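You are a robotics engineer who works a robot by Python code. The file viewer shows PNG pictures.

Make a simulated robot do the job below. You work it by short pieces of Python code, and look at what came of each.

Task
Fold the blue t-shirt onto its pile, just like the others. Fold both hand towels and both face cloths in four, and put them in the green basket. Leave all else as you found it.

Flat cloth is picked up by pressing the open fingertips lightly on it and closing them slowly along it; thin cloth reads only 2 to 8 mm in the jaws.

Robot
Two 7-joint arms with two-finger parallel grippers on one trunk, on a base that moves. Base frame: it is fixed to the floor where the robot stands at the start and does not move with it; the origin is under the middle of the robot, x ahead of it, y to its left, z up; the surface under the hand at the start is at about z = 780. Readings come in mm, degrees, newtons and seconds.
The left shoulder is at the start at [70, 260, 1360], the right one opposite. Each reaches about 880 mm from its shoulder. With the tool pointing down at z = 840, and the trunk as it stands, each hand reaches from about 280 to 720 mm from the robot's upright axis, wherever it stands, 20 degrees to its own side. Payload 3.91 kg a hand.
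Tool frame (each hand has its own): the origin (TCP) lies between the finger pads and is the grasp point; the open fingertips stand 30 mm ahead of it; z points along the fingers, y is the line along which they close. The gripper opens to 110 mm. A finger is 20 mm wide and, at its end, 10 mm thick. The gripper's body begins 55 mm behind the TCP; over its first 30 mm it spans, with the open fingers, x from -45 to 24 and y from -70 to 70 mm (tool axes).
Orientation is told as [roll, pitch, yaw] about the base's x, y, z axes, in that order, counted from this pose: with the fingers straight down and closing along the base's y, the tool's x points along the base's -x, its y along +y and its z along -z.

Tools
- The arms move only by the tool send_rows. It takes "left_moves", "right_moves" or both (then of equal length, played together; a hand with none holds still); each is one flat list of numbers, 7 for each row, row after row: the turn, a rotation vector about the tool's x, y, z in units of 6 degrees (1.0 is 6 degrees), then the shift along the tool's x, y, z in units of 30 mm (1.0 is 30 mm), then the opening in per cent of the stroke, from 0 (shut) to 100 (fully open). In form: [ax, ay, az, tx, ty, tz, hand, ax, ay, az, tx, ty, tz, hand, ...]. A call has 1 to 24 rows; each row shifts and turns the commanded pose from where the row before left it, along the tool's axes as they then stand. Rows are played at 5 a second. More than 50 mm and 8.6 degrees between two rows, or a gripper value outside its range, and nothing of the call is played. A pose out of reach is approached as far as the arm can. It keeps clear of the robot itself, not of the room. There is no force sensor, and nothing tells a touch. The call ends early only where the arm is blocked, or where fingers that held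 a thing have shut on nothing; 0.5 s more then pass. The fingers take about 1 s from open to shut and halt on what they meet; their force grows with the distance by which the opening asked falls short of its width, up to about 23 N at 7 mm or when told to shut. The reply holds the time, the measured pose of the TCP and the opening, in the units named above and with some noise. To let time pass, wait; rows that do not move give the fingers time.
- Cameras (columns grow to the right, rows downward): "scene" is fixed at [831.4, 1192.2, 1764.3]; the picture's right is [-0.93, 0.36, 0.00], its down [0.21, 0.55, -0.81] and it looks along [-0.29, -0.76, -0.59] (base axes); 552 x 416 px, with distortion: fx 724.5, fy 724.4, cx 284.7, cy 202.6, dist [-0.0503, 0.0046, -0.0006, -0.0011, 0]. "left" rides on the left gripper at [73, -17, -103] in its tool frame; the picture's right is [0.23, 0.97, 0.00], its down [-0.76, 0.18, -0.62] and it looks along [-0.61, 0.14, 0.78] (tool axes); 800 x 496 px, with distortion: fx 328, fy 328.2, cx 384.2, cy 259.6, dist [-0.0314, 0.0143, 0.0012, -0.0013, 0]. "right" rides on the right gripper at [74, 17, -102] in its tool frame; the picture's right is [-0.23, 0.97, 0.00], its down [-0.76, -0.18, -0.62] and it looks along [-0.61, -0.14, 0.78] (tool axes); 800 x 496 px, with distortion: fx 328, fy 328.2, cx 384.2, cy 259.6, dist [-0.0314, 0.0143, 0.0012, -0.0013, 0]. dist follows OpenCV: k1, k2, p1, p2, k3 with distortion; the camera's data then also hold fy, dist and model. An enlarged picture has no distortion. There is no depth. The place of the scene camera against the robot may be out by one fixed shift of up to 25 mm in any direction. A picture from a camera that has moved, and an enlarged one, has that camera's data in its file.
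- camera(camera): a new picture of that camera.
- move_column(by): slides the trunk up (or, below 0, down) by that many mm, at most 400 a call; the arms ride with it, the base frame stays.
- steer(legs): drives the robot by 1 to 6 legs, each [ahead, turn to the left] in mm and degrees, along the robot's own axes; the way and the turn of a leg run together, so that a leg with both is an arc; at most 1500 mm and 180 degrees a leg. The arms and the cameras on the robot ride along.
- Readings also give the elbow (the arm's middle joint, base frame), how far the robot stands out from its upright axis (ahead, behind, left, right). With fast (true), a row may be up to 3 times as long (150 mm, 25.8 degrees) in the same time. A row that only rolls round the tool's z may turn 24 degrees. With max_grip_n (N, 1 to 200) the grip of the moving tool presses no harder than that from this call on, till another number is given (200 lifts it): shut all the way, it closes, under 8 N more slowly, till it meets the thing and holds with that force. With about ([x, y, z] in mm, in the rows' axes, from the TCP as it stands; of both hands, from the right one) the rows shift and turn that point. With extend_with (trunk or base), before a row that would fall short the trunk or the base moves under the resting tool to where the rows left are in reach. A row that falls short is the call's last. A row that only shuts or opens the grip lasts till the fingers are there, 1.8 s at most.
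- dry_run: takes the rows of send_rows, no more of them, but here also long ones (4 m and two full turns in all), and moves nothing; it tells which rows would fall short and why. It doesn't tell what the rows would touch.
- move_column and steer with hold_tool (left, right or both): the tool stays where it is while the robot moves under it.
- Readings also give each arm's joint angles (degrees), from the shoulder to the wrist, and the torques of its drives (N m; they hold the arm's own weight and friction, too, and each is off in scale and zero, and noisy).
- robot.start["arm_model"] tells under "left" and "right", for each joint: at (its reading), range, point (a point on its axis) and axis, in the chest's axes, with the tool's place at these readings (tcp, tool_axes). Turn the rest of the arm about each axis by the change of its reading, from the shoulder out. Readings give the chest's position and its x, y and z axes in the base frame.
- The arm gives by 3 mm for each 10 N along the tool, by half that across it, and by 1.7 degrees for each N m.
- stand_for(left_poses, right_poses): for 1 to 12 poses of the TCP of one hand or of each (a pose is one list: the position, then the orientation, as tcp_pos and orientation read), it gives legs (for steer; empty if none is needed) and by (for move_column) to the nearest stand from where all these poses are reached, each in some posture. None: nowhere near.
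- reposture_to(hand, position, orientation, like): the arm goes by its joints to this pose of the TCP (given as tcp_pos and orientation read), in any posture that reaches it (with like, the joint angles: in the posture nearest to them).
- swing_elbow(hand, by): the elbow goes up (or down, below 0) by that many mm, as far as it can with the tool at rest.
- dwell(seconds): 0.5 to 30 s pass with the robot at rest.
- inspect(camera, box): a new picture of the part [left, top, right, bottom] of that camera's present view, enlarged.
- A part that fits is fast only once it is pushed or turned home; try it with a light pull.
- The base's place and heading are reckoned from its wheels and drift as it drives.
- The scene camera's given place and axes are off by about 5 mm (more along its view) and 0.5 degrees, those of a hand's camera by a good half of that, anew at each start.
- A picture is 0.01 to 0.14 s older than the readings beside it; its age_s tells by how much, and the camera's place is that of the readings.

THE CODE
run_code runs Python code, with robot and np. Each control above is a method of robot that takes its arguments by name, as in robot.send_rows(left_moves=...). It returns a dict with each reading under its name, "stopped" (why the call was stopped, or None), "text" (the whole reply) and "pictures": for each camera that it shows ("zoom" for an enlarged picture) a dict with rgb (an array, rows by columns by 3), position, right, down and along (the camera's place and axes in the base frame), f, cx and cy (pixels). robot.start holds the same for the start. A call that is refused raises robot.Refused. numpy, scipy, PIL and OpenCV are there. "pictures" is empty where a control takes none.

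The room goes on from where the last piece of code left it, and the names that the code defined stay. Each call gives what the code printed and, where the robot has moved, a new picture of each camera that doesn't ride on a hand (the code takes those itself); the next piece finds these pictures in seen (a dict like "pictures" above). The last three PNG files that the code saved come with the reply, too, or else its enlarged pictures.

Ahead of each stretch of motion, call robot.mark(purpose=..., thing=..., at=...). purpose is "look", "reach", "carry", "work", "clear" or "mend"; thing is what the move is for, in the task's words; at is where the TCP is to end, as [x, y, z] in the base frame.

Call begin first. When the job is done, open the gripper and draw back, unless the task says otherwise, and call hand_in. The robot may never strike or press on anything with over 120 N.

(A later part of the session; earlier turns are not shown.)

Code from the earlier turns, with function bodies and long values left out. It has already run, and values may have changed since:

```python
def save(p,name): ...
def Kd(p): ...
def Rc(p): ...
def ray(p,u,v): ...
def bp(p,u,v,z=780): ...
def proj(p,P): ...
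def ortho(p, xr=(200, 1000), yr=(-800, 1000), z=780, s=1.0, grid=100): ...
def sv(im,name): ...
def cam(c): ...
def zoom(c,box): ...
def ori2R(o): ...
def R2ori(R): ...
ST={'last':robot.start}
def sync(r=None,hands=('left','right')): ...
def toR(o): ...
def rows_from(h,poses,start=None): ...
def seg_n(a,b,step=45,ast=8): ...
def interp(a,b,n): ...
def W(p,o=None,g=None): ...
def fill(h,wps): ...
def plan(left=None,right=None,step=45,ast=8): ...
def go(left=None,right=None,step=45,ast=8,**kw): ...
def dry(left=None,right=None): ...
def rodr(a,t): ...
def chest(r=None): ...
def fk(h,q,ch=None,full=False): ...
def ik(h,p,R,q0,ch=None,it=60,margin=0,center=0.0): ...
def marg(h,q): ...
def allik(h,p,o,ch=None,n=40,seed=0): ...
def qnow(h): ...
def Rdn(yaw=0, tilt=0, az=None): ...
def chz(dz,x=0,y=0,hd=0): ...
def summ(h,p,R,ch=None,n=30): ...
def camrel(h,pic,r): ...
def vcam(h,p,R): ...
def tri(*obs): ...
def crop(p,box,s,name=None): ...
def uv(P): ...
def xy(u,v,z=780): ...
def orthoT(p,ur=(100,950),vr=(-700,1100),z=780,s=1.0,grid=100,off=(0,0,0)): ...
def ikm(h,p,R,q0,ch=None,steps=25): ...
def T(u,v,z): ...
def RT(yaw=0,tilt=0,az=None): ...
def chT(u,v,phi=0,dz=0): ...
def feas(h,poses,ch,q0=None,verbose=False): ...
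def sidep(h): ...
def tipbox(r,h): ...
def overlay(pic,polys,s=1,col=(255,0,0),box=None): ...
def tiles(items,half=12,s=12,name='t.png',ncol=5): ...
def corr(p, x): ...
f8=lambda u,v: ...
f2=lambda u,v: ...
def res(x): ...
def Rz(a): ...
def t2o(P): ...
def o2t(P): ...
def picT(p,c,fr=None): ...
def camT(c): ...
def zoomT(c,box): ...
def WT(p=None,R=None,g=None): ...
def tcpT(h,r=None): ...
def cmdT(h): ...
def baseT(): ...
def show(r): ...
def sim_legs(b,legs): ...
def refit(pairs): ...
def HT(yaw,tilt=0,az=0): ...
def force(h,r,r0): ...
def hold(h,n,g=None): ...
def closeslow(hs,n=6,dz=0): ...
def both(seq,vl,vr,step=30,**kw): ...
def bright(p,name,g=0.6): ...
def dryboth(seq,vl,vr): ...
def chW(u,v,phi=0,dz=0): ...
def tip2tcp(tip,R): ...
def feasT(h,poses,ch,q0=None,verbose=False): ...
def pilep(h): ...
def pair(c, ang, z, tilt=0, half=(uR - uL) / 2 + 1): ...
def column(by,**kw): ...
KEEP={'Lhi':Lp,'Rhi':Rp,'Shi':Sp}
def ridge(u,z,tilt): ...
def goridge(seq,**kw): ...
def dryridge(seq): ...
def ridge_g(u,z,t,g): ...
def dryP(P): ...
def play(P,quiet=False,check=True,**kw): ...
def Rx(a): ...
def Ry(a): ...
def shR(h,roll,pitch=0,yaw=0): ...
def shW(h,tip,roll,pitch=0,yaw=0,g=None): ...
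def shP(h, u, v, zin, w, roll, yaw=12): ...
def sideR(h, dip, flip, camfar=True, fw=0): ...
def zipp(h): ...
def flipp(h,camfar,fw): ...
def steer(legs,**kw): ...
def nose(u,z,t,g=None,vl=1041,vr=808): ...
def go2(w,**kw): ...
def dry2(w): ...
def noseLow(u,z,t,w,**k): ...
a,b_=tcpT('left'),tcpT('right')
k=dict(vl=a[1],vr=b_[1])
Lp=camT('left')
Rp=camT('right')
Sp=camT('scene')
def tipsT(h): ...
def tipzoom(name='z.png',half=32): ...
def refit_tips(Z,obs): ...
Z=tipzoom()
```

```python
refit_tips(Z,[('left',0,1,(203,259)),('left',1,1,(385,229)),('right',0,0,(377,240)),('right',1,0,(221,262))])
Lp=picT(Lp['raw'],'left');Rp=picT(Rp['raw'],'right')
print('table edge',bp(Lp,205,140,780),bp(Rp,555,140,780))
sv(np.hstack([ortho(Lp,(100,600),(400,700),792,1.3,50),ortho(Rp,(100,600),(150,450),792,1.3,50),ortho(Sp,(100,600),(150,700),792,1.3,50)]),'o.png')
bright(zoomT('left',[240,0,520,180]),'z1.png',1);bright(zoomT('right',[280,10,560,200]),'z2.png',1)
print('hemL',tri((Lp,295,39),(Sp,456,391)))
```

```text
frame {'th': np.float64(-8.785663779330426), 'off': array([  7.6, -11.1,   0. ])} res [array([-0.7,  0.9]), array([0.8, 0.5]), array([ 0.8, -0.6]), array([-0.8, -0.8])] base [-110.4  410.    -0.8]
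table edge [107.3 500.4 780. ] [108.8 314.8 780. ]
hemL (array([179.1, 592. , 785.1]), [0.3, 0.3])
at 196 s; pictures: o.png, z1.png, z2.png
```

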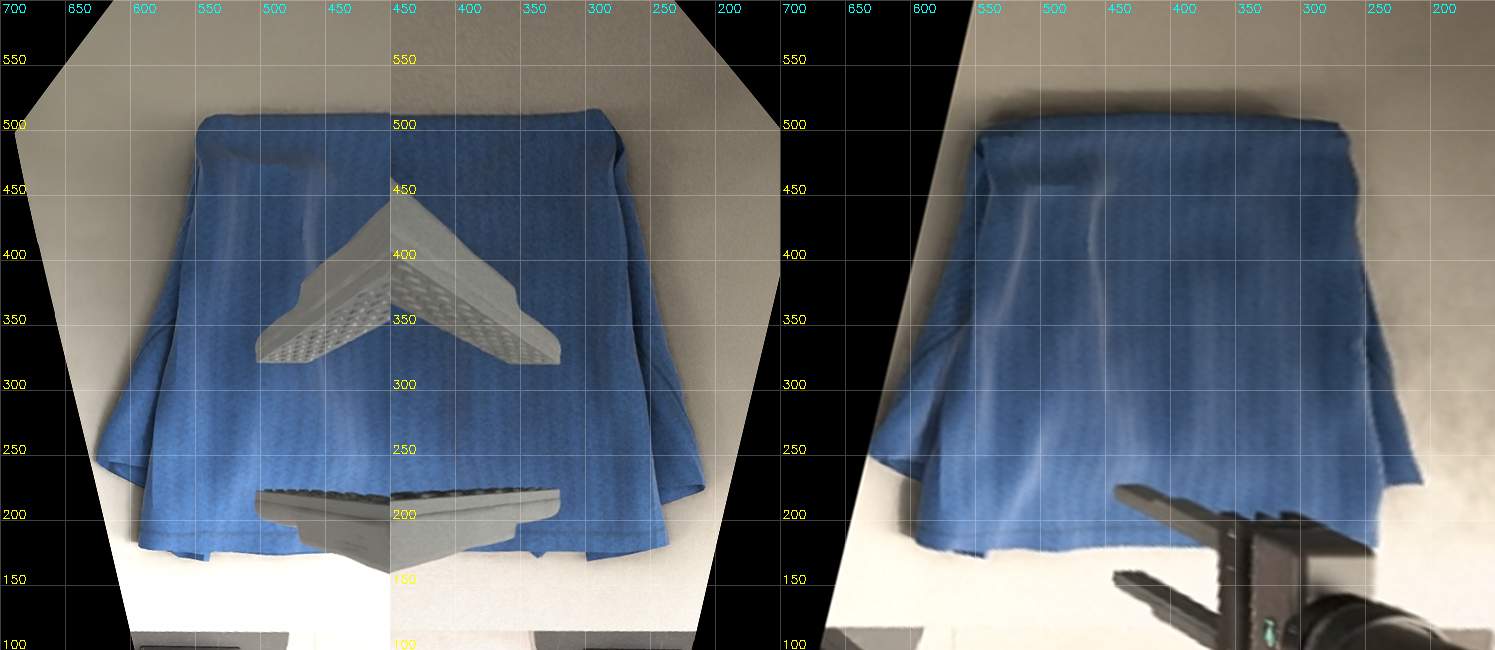

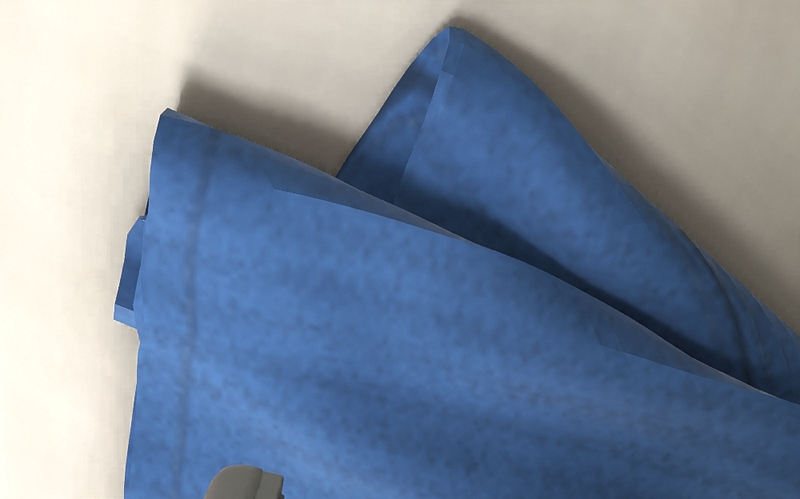

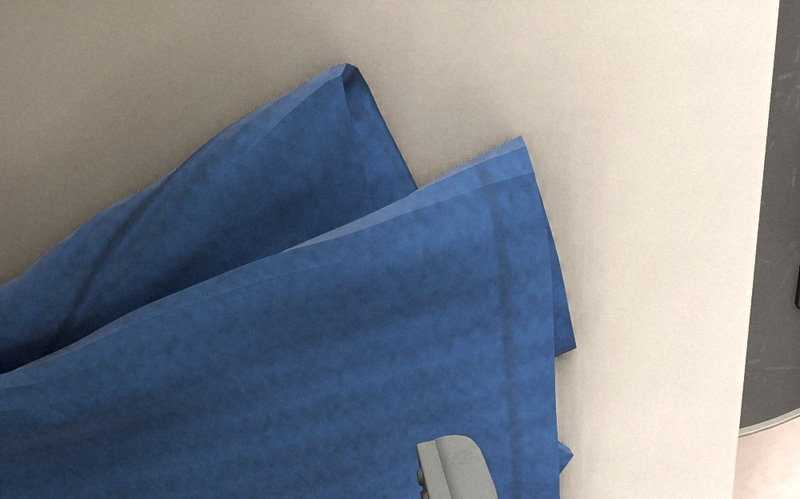

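```python
def edgeW(h,u,v,w,t,zlow=780.0,yaw=None,az=0):
    # outer finger's inner tip edge at (u,v), its heel on zlow; fingers lean towards az by t; w = gap in mm
    yaw=(az-90 if h=='left' else az+90) if yaw is None else yaw
    R=HT(yaw,t,az);a=np.radians(t);d=np.array([np.cos(np.radians(az)),np.sin(np.radians(az)),0])
    c=np.array([u,v,zlow+10*np.sin(a)])+w/2*(np.cos(a)*d+np.array([0,0,np.sin(a)]))
    return WT(tip2tcp(c,R),R,w/1.1)
def e2(u,w,t,z): return edgeW('left',u-1,574,w,t,z),edgeW('right',u,253,w,t,z)
robot.mark(purpose='mend',thing='blue t-shirt',at=t2o([185,574,815]).tolist())
dry2([e2(174,34,10,820),e2(174,34,10,779)])
ra=go2([e2(174,34,10,815),e2(174,34,10,788)],step=[35,14],quiet=True)
rb=go2([e2(174,34,10,778)],step=5)
for h in ('left','right'): print(force(h,rb,ra))
bright(zoomT('left',[250,80,530,260]),'z1.png',.9);bright(zoomT('right',[250,80,530,260]),'z2.png',.9)
```

```text
every row is in reach
  left [182.8 572.7 814.3] [ 10.3  -0.1 -90.1] open 33.3 q [  74   10 -132  129  -69  -49  120] tq [14.1  0.4  1.8  2.5 -0.1 -0.1  0.2]
  right [184.3 253.4 814.8] [-10.1  -0.1  90. ] open 33.7 q [  74    8 -131  128  -69  -47  119] tq [15.1 -0.4  4.1  2.1  0.3  0.1 -0. ]
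  t 198.7 base [-110.4  410.    -0.8] chest z 1287.7 stopped: None
  err left [-1.9 -1.   2.1]
  err right [-1.2  0.6  2.6]
[-1.2  0.3 -1.3]
[ 0.1  0.5 -5.5]
at 199 s; pictures: scene, z1.png, z2.png
```

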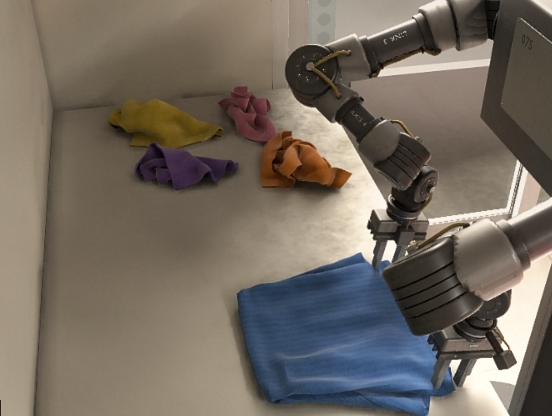

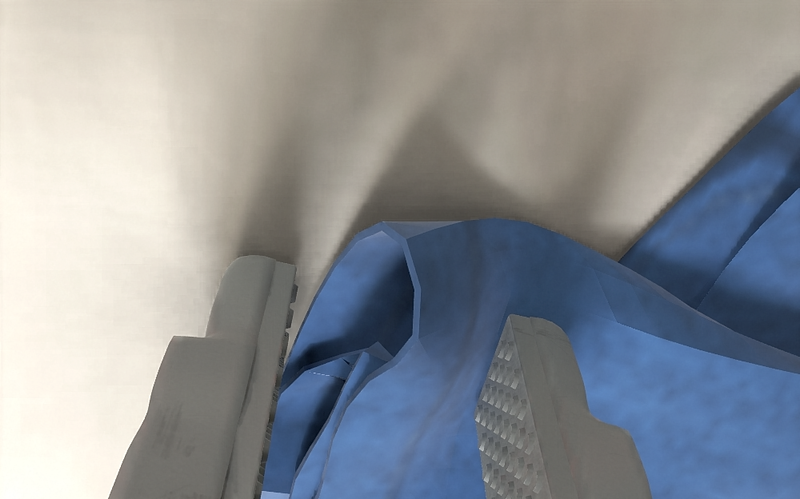

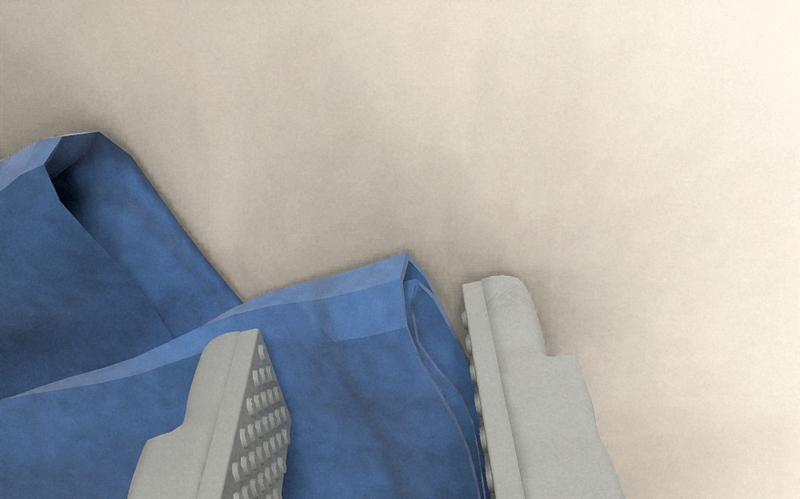

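```python
r=go2([e2(177,27,10,778.3),e2(179,20,10,778.3),e2(181,13,10,778.3),e2(183,6,10,779),e2(185,0,10,780),e2(185,0,10,780)],step=30)
k=dict(vl=574,vr=253)
r=go2([nose(195,830,8,**k),nose(230,880,5,**k)],step=[20,25])
Lp=camT('left');Rp=camT('right');save(Lp,'left.png');save(Rp,'right.png')
```

```text
left [178.1 573.3 812.8] [ 10.3  -0.1 -90. ] open 8.5 q [  73    9 -133  130  -70  -50  122] tq [13.6 -0.8  1.5  2.7 -0.1 -0.   0.2]
  right [179.1 253.2 813.3] [-10.3  -0.2  89.9] open 8.8 q [  74    8 -132  128  -70  -48  121] tq [14.2 -1.3  3.9  2.8  0.   0.4  0.1]
  t 200.4 base [-110.4  410.    -0.8] chest z 1287.5 stopped: None
  left [225.8 574.  910.1] [  5.   -0.1 -90. ] open 8.2 q [  90   16 -123  137  -69  -28  117] tq [16.7 -0.4  2.7  0.8 -0.3 -0.2  0.3]
  right [225.3 252.7 911.1] [-5.2 -0.1 90. ] open 3.7 q [  90   14 -122  135  -68  -27  117] tq [17.2 -0.1  5.6  1.6  0.   0.1  0. ]
  t 202.9 base [-110.4  410.    -0.8] chest z 1287.1 stopped: None
at 203 s; pictures: scene, left.png, right.png
```

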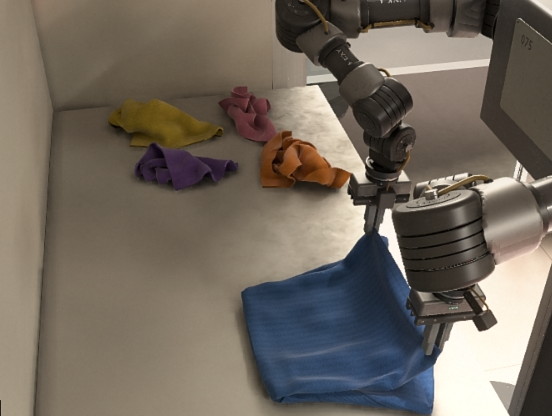

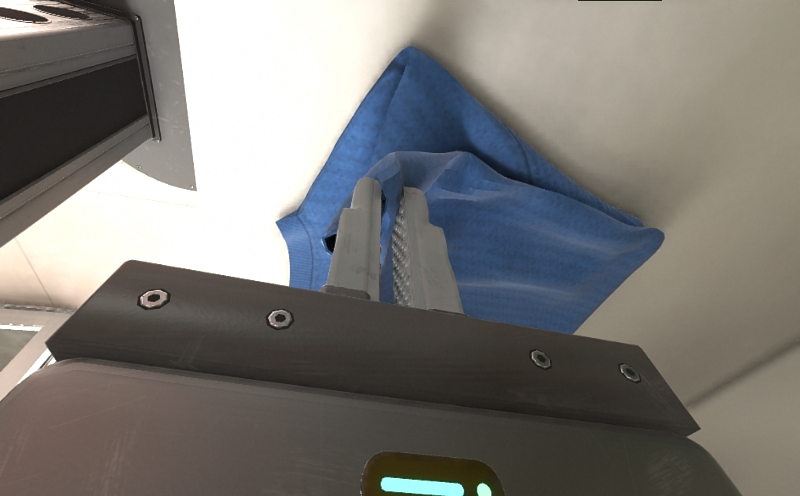

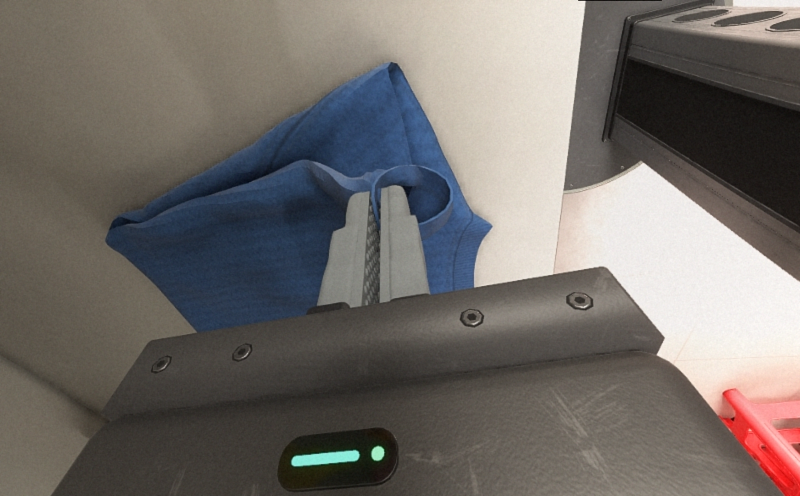

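```python
robot.mark(purpose='mend',thing='blue t-shirt',at=t2o([700,574,825]).tolist())
r=go2([nose(300,990,0,**k),nose(370,1040,0,**k)],step=35,quiet=True)
steer([[150,0.8]])
print(tcpT('left'),tcpT('right'))
w=[nose(610,950,0,**k),nose(690,830,3,**k),nose(712,795,6,**k)]
dry2(w)
Lp=camT('left');Rp=camT('right');save(Lp,'left.png');save(Rp,'right.png')
```

```text
left [ 506.5  579.1 1071. ] [  0.2  -0.1 -89.2] open 8.2 q [ 112   24 -113  115  -69   12   90] tq [18.6 -0.3  4.2 -3.1 -0.1 -0.2  0.2]
  right [ 510.8  259.1 1071.5] [-0.1  0.  90.8] open 3.7 q [ 111   21 -112  113  -70   13   90] tq [20.7 -0.7  7.1 -2.   0.1  0.1  0. ]
  t 207.6 base [ 35.9 407.    0.2] chest z 1287.2 stopped: None
[ 506.5  579.1 1071. ] [ 510.8  259.1 1071.5]
every row is in reach
at 209 s; pictures: scene, left.png, right.png
```

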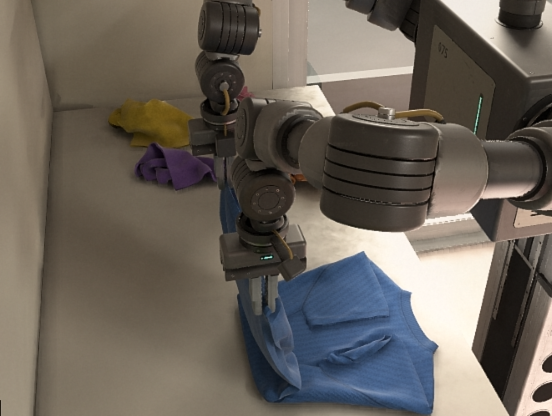

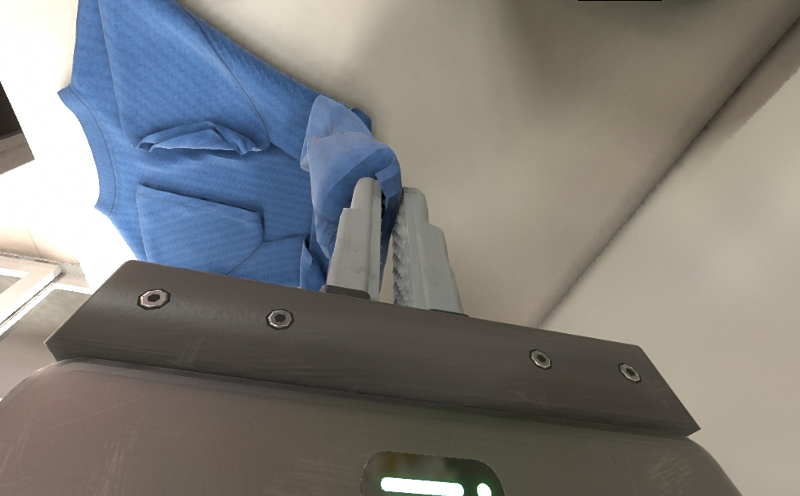

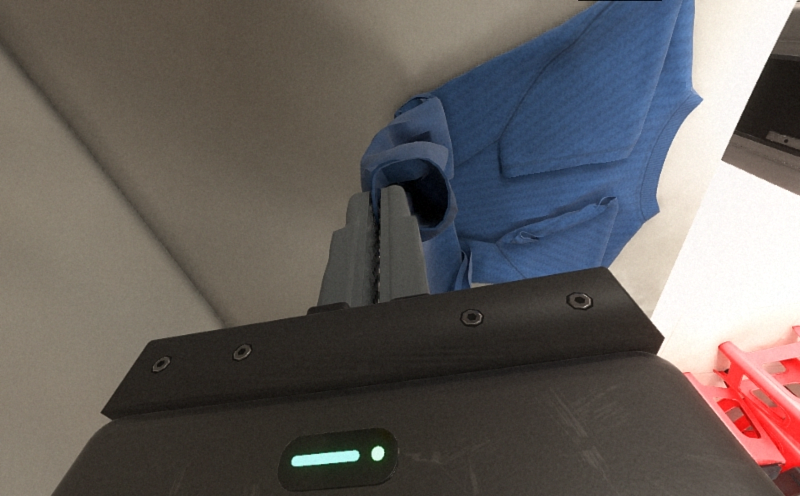

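```python
k=dict(vl=577,vr=256)
r=go2([nose(610,950,0,**k),nose(695,830,3,**k),nose(718,796,8,**k)],step=[32,28,18],quiet=True)
r=go2([nose(718,797,8,28,**k),nose(716,830,8,36,**k),nose(690,900,4,40,**k),nose(560,1000,0,40,vl=590,vr=240)],step=[10,16,30,40])
Lp=camT('left');Rp=camT('right');Sp=camT('scene');save(Lp,'left.png');save(Rp,'right.png')
sv(np.hstack([ortho(Lp,(100,800),(170,670),790,1.1,50),ortho(Rp,(100,800),(170,670),790,1.1,50)]),'o.png')
```

```text
left [ 561.   590.3 1029.8] [ -0.2  -0.1 -89.9] open 42.2 q [ 105   23 -113  100  -71   10   77] tq [20.1 -0.2  4.3 -2.9 -0.1 -0.2  0.2]
  right [ 561.3  240.5 1029.8] [ 0.1  0.  90.1] open 44.2 q [ 105   21 -114  100  -70   11   78] tq [22.4 -0.5  7.7 -3.   0.1  0.3 -0. ]
  t 217.4 base [ 35.8 407.    0.2] chest z 1286.2 stopped: None
at 217 s; pictures: scene, left.png, right.png, o.png
```

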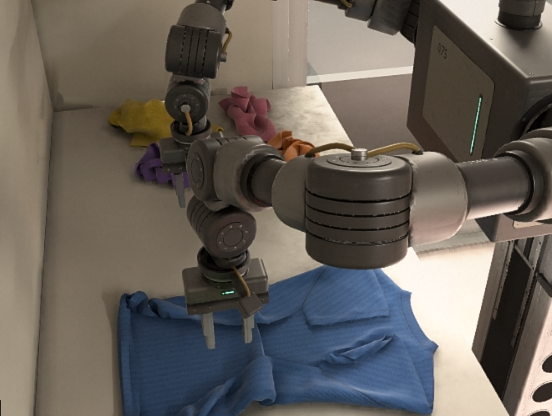

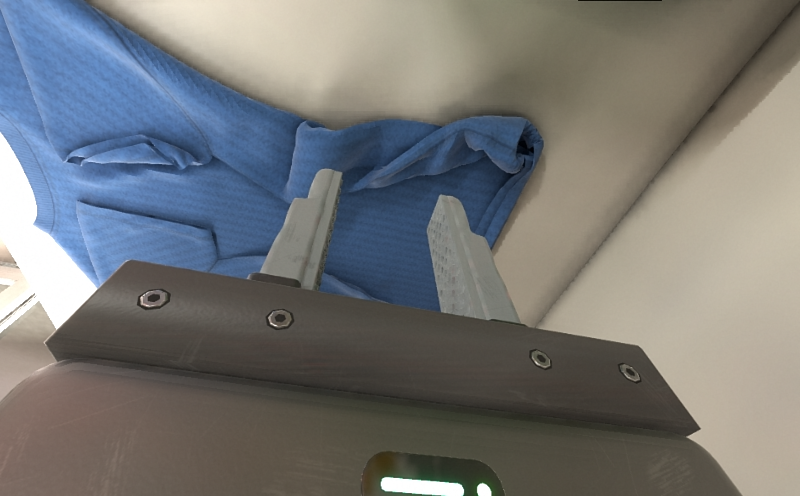

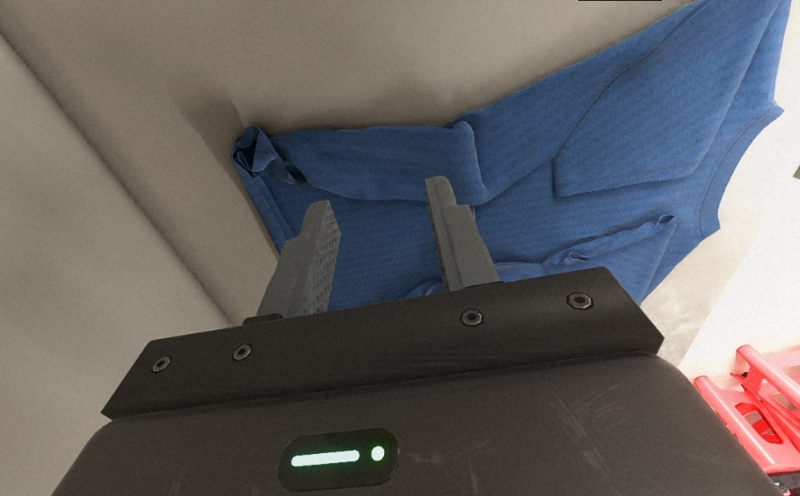

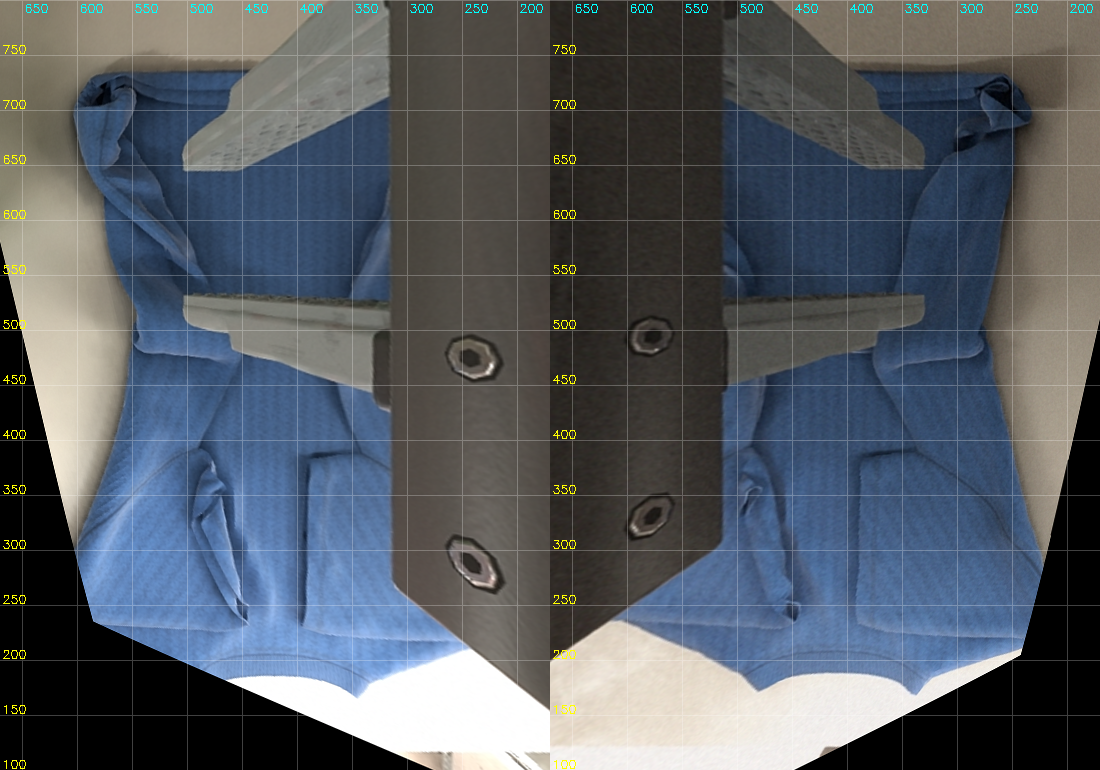

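```python
KEEP['Lo']=Lp;KEEP['Ro']=Rp
bright(zoomT('left',[340,90,560,230]),'z1.png',.8);bright(zoomT('right',[200,100,400,225]),'z2.png',.7)
sv(np.hstack([KEEP['Lp2']['rgb'][:300,:400],KEEP['Rp2']['rgb'][:300,400:]]).astype('uint8'),'z3.png')
```

```text
at 217 s; pictures: z1.png, z2.png, z3.png
```

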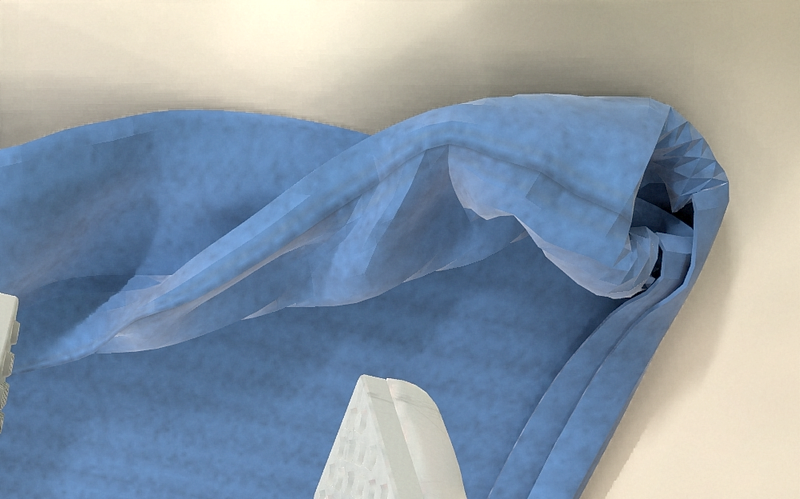

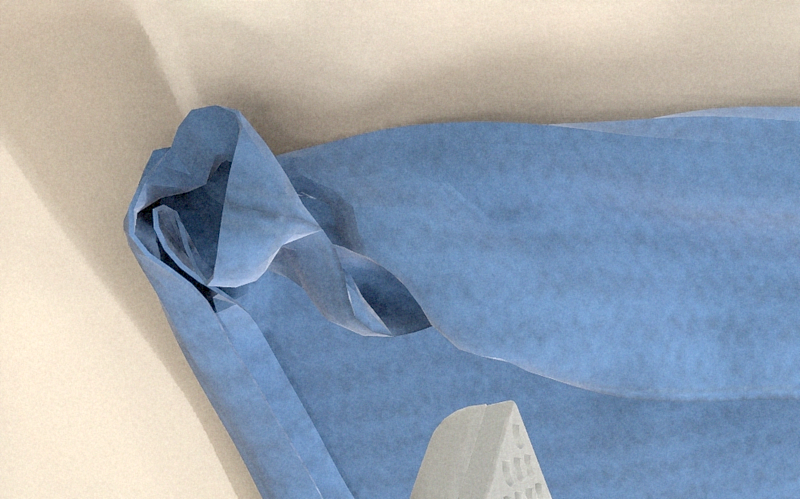

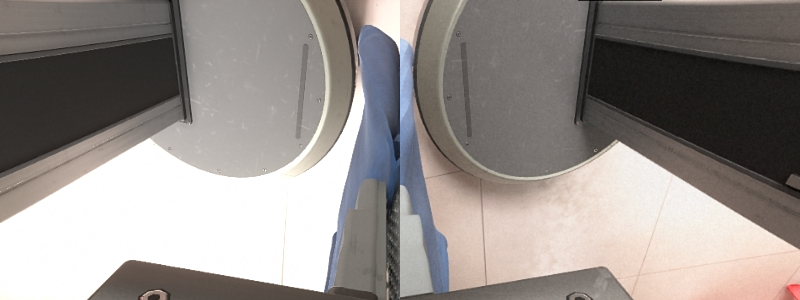

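```python
A,B=KEEP['Lp2'],KEEP['Rp2']
s=tri((A,319,100),(B,449,95));print(s,tri((A,308,148),(B,459,33)))
print(bp(A,191,122,s[0][2])-[-288,920,0],bp(B,577,122,s[0][2])-[-288,920,0])
bright(zoomT('left',[40,80,280,230]),'z1.png',.9);bright(zoomT('right',[510,130,730,270]),'z2.png',.8);bright(zoomT('scene',[270,270,430,390]),'z3.png',.9)
for nm,a,b_ in (('Rtip',(77,202),(694,172)),('Rlow',(212,232),(558,196)),('Ltip',(64,161),(673,217)),('Llow',(207,163),(545,262))): print(nm,tri((Lp,*a),(Rp,*b_)))
```

```text
(array([-75. , 914.6, 252.9]), [0.2, 0.2]) (array([-95.2, 808.3, 262.4]), [8.6, 8.6])
[ -59.  -116.1  252.9] [-59.5 111.9 252.9]
Rtip (array([228.3, 390.9, 787.4]), [0.5, 0.5])
Rlow (array([382.8, 385.6, 790.5]), [1.6, 1.6])
Ltip (array([236.8, 447.2, 792.5]), [0.9, 0.9])
Llow (array([390.1, 482.4, 795.9]), [0.8, 0.8])
at 217 s; pictures: z1.png, z2.png, z3.png
```

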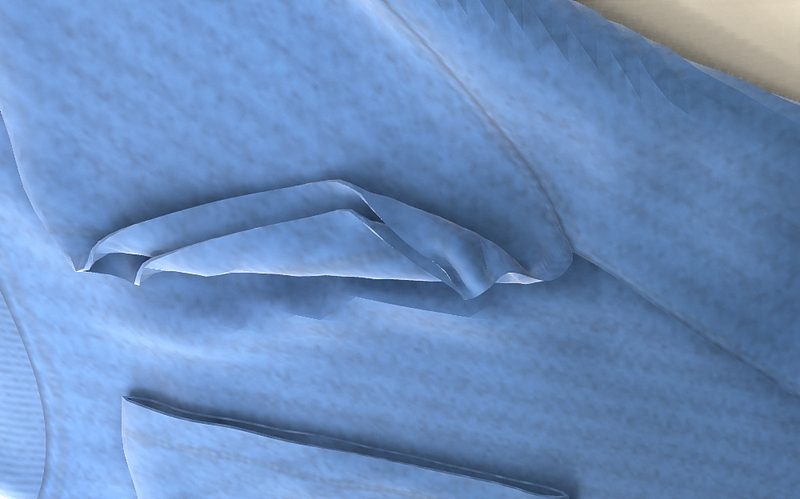

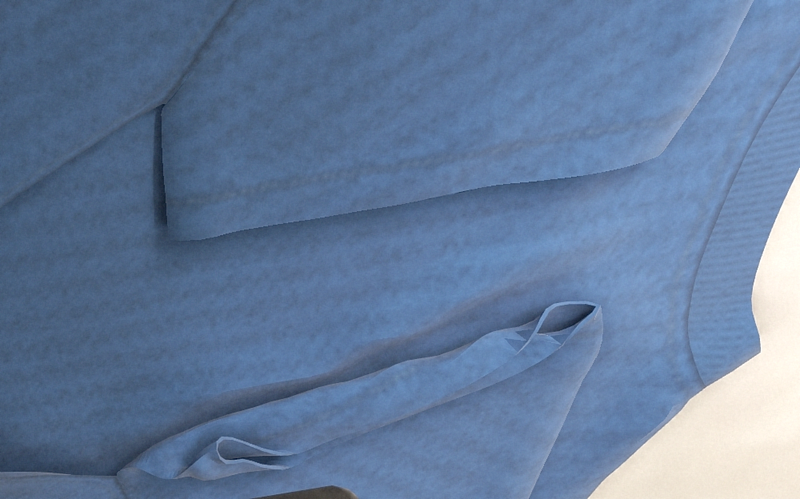

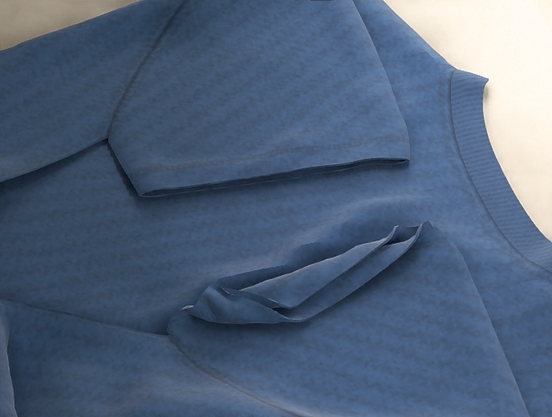

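```python
robot.mark(purpose='mend',thing='pile of t-shirts',at=t2o([320,922,846]).tolist())
ra=go([WT([420,820,980],HT(-90),25),WT([320,922,875],HT(-90),20)],step=[45,35])
Lp=camT('left');save(Lp,'left0.png');sv(ortho(Lp,(80,560),(750,1050),814,1.5,50),'o0.png')
```

```text
left [320.3 922.3 875.4] [ -0.2   0.  -90. ] open 23.5 q [  89   84 -125  119  -58  -16   29] tq [ 7.8  0.3  3.   0.6 -0.2 -0.3  0.2]
  right [ 562.1  240.  1029.6] [ 0.1  0.  90.1] open 44.2 q [ 105   21 -114  100  -70   11   78] tq [22.6 -0.9  7.5 -2.5  0.1  0.2 -0. ]
  t 220.7 base [ 35.8 407.    0.2] chest z 1286.8 stopped: None
at 221 s; pictures: scene, left0.png, o0.png
```

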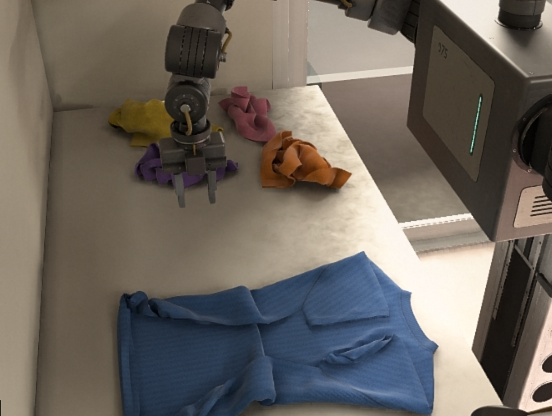

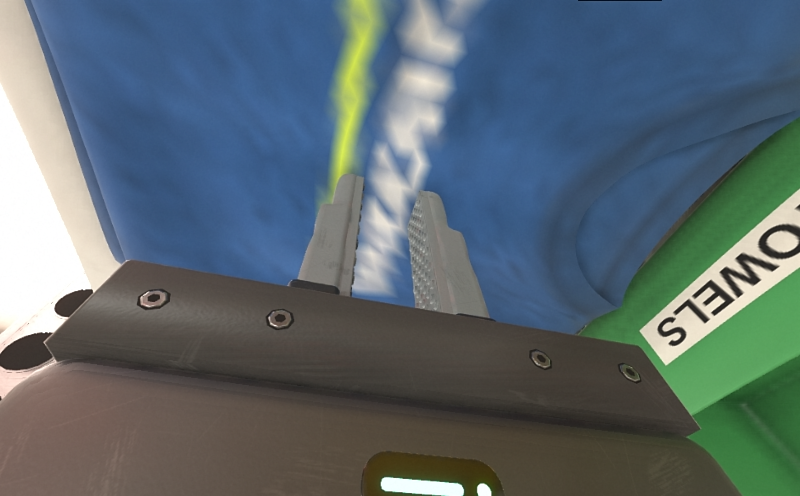

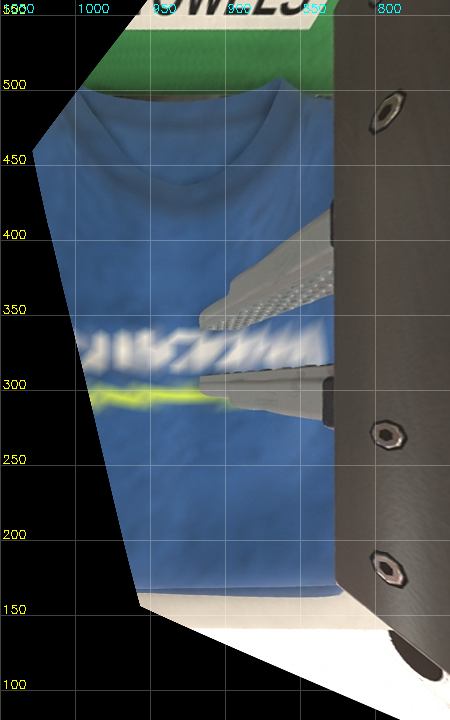

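```python
rb=go([WT([320,922,853]),WT([320,922,844.5])],step=[12,5]);print(force('left',rb,ra))
rb=go([WT([286,922,844.5])],step=7)
Lp=camT('left');save(Lp,'left0.png');sv(ortho(Lp,(80,560),(750,1050),814,1.5,50),'o0.png')
```

```text
left [320.5 922.1 846.4] [ -0.1   0.  -90. ] open 23.5 q [  79   82 -121  115  -52  -18   27] tq [ 6.7  3.5  2.1 -0.6  0.3 -0.5  0.2]
  right [ 561.5  240.  1029.8] [ 0.   0.  90.1] open 44.2 q [ 105   21 -114  100  -70   11   78] tq [22.6 -0.7  7.6 -2.1  0.2  0.3 -0. ]
  t 222.0 base [ 35.8 407.    0.2] chest z 1286.9 stopped: None
[-2.   5.1  2.3]
  left [288.1 922.  846.1] [  0.   0. -90.] open 22.8 q [  77   86 -122  119  -50  -20   25] tq [ 5.2  6.9  1.2  0.7 -1.  -0.1  0.2]
  right [ 562.   239.9 1029.6] [ 0.1  0.  90.1] open 44.2 q [ 105   21 -114  100  -70   11   78] tq [22.9 -0.3  8.1 -2.4  0.1  0.1 -0. ]
  t 223.5 base [ 35.8 407.    0.2] chest z 1286.9 stopped: None
  err left [ 2.1 -0.4  1.6]
at 224 s; pictures: scene, left0.png, o0.png
```

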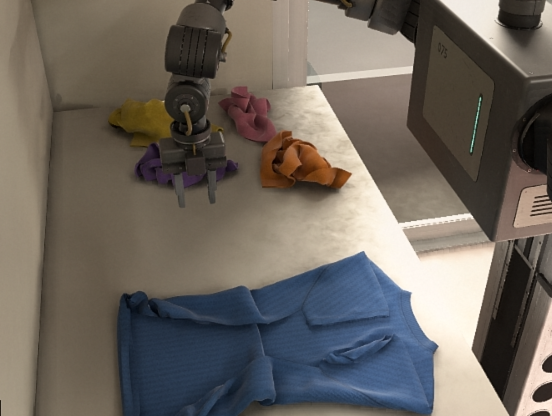

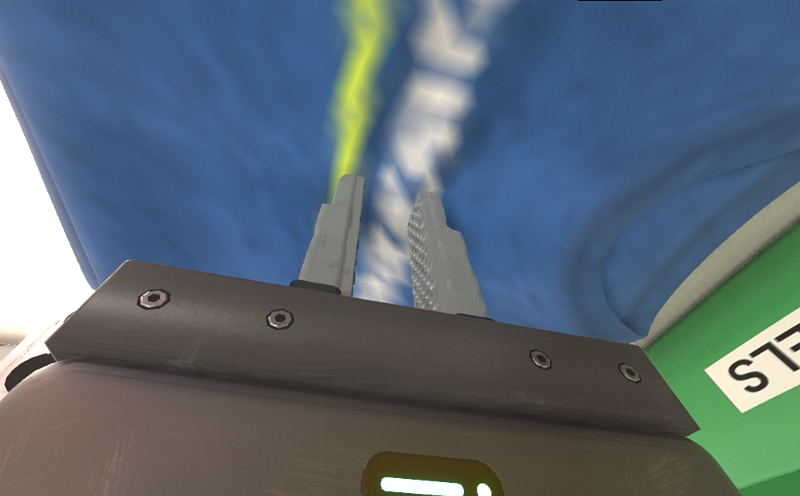

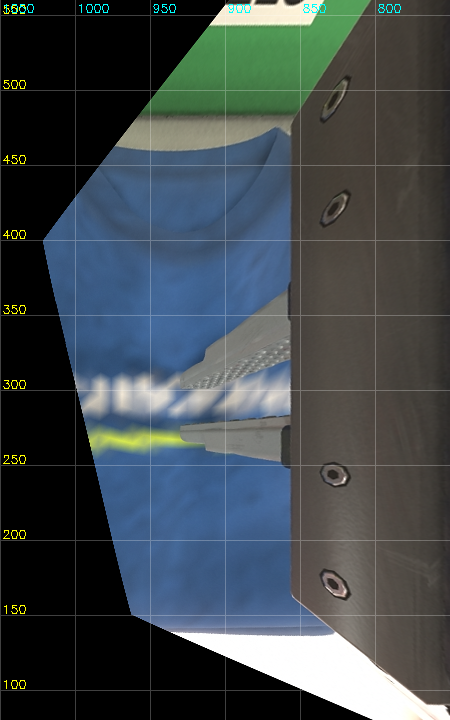

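```python
robot.mark(purpose='mend',thing='pile of t-shirts',at=t2o([510,925,834]).tolist())
r=go([WT([300,922,875]),WT([440,925,900],HT(-150),45),WT([508,925,890],HT(-180),55)],step=[20,35,25])
Lp=camT('left');save(Lp,'left0.png');sv(ortho(Lp,(250,620),(750,1100),805,1.8,50),'o0.png')
```

```text
left [509.  925.2 890.2] [  0.1  -0.3 179.8] open 60.2 q [  88   61 -116   86  -62    1  -64] tq [15.1  1.5  4.1 -1.3  0.  -0.2  0.3]
  right [ 562.   240.2 1029.7] [ 0.1  0.  90.1] open 44.2 q [ 105   21 -114  100  -70   11   78] tq [22.4 -0.6  7.8 -2.4  0.2  0.3 -0.1]
  t 226.9 base [ 35.8 407.    0.2] chest z 1287.4 stopped: None
at 227 s; pictures: scene, left0.png, o0.png
```

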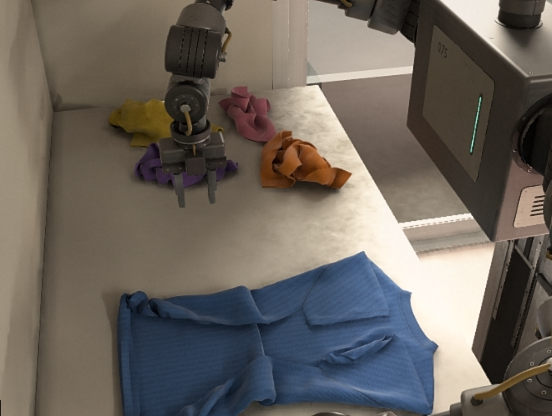

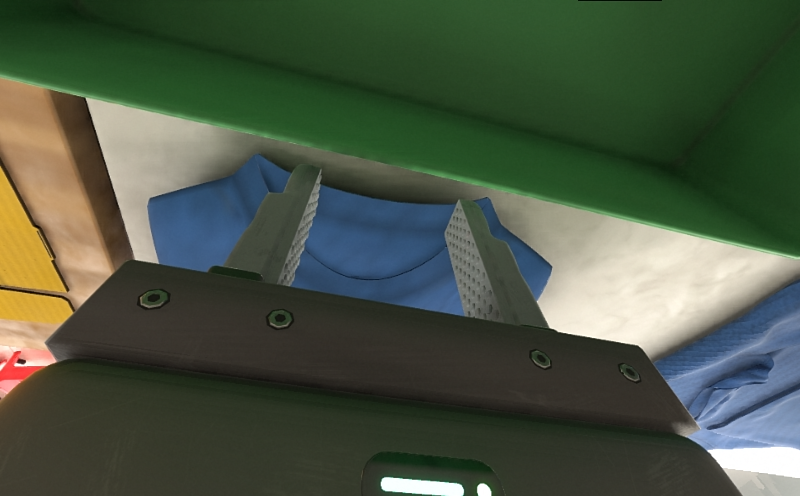

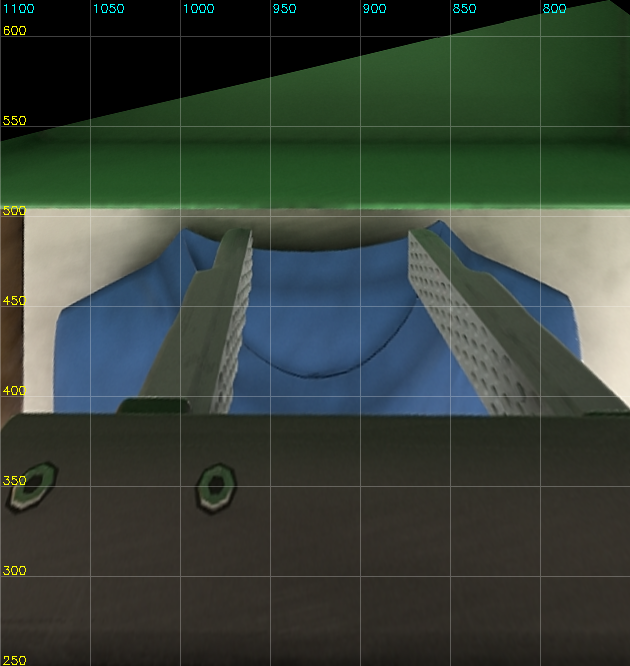

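```python
r=go([WT([507,925,850]),WT([506,925,834])],step=[20,8])
r=go([WT([470,925,834])],step=8)
Lp=camT('left');save(Lp,'left0.png');sv(ortho(Lp,(250,620),(750,1100),805,1.8,50),'o0.png')
```

```text
left [506.5 925.3 834.7] [  0.   -0.1 179.9] open 60.2 q [  81   58 -118   81  -54    1  -65] tq [16.3  3.6  3.1 -1.6 -0.1 -0.3  0.2]
  right [ 561.3  240.  1030.2] [ 0.   0.  90.1] open 44.2 q [ 105   21 -114  100  -70   11   78] tq [22.4 -1.1  7.4 -1.9  0.3  0.  -0. ]
  t 228.8 base [ 35.8 407.    0.2] chest z 1286.4 stopped: None
  left [470.9 925.8 834. ] [  0.   -0.1 180. ] open 60.2 q [  81   63 -118   89  -54   -4  -64] tq [13.   4.6  3.1 -0.9 -0.3 -0.2  0.2]
  right [ 561.7  240.5 1029.9] [ 0.1  0.  90.1] open 44.2 q [ 105   21 -114  100  -70   11   78] tq [22.4 -0.1  7.4 -1.7  0.1  0.1  0.1]
  t 230.1 base [ 35.9 407.    0.2] chest z 1286.4 stopped: None
at 230 s; pictures: scene, left0.png, o0.png
```

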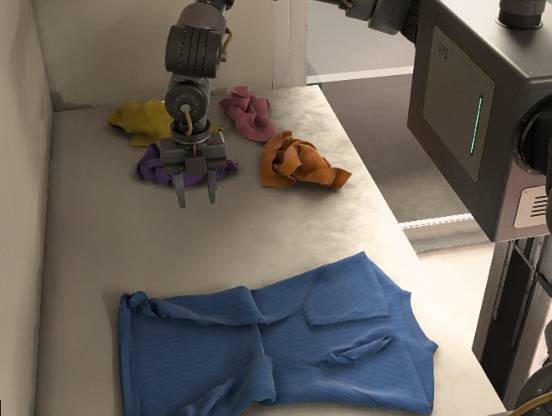

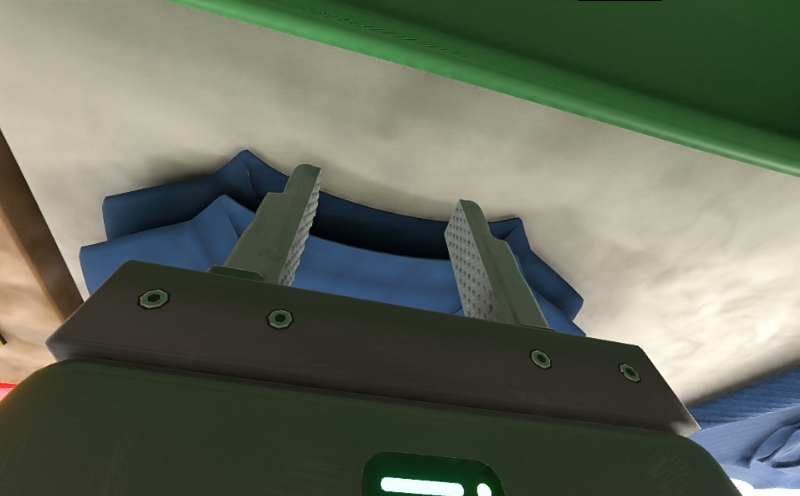

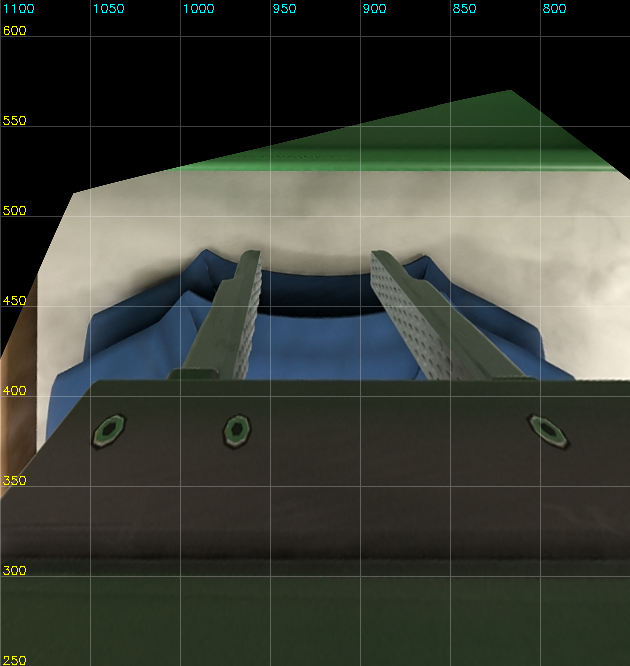

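```python
robot.mark(purpose='mend',thing='pile of t-shirts',at=t2o([372,925,845]).tolist())
r=go([WT([476,925,838]),WT([470,925,862]),WT([350,925,862]),WT([337,925,852]),WT([337,925,844.5]),WT([371,925,844.5]),WT([375,925,870]),WT([440,880,960],HT(-180))],step=[8,14,35,12,5,7,15,35])
Lp=camT('left');save(Lp,'left0.png');sv(ortho(Lp,(80,620),(750,1100),805,1.6,50),'o0.png')
```

```text
left [440.5 879.4 960.6] [ -0.1   0.  179.9] open 60.2 q [  97   70 -113  113  -74   -4  -48] tq [12.1 -2.5  3.9 -1.2  0.  -0.2  0.2]
  right [ 562.3  239.8 1029.5] [ 0.1  0.  90.1] open 44.2 q [ 105   21 -114  100  -70   11   78] tq [22.5  0.   7.8 -2.   0.2  0.2  0. ]
  t 234.9 base [ 35.8 407.    0.2] chest z 1287.2 stopped: None
at 235 s; pictures: scene, left0.png, o0.png
```

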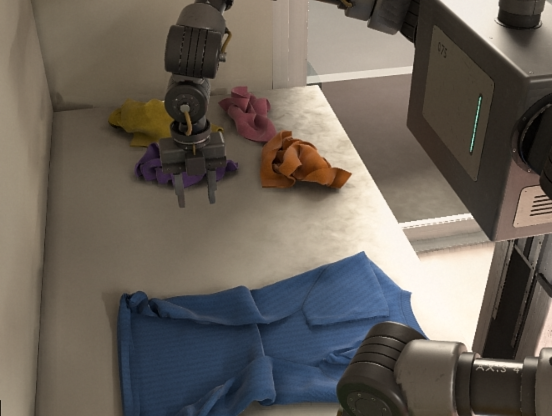

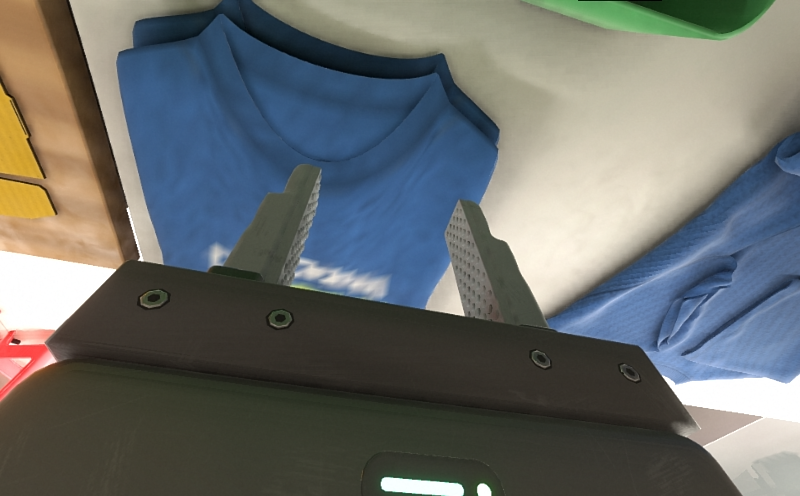

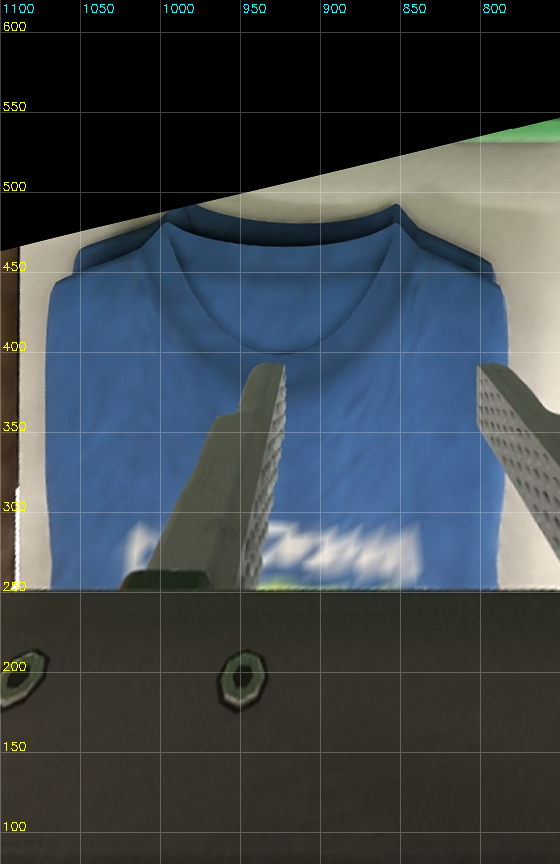

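```python
robot.mark(purpose='mend',thing='blue t-shirt',at=t2o([255,455,900]).tolist())
r=go([WT([400,620,950],HT(-180),36),WT([385,470,920],HT(-180))],[WT([470,230,980],HT(140),32),WT([400,240,950],HT(180))],step=42,quiet=True)
steer([[-135,0]])
Lp=camT('left');Rp=camT('right');Sp=camT('scene');save(Lp,'left.png')
sv(np.hstack([ortho(Lp,(100,450),(280,640),790,2,50),ortho(Rp,(100,450),(180,540),790,2,50)]),'o.png')
bright(zoomT('left',[240,0,560,200]),'z1.png',.9)
```

```text
left [256.8 469.9 919.2] [  0.   -0.1 180. ] open 39.8 q [  90    3 -115  122  -68  -12   26] tq [17.1  0.7  3.6 -0.2  0.  -0.1  0.2]
  right [272.  239.1 949.4] [  0.1  -0.1 179.9] open 35.0 q [  98   20 -121  132  -64  -12   17] tq [19.3  0.   6.9 -0.   0.4  0.2 -0.1]
  t 240.0 base [-98.  409.    0.1] chest z 1286.4 stopped: None
at 240 s; pictures: scene, left.png, o.png, z1.png
```

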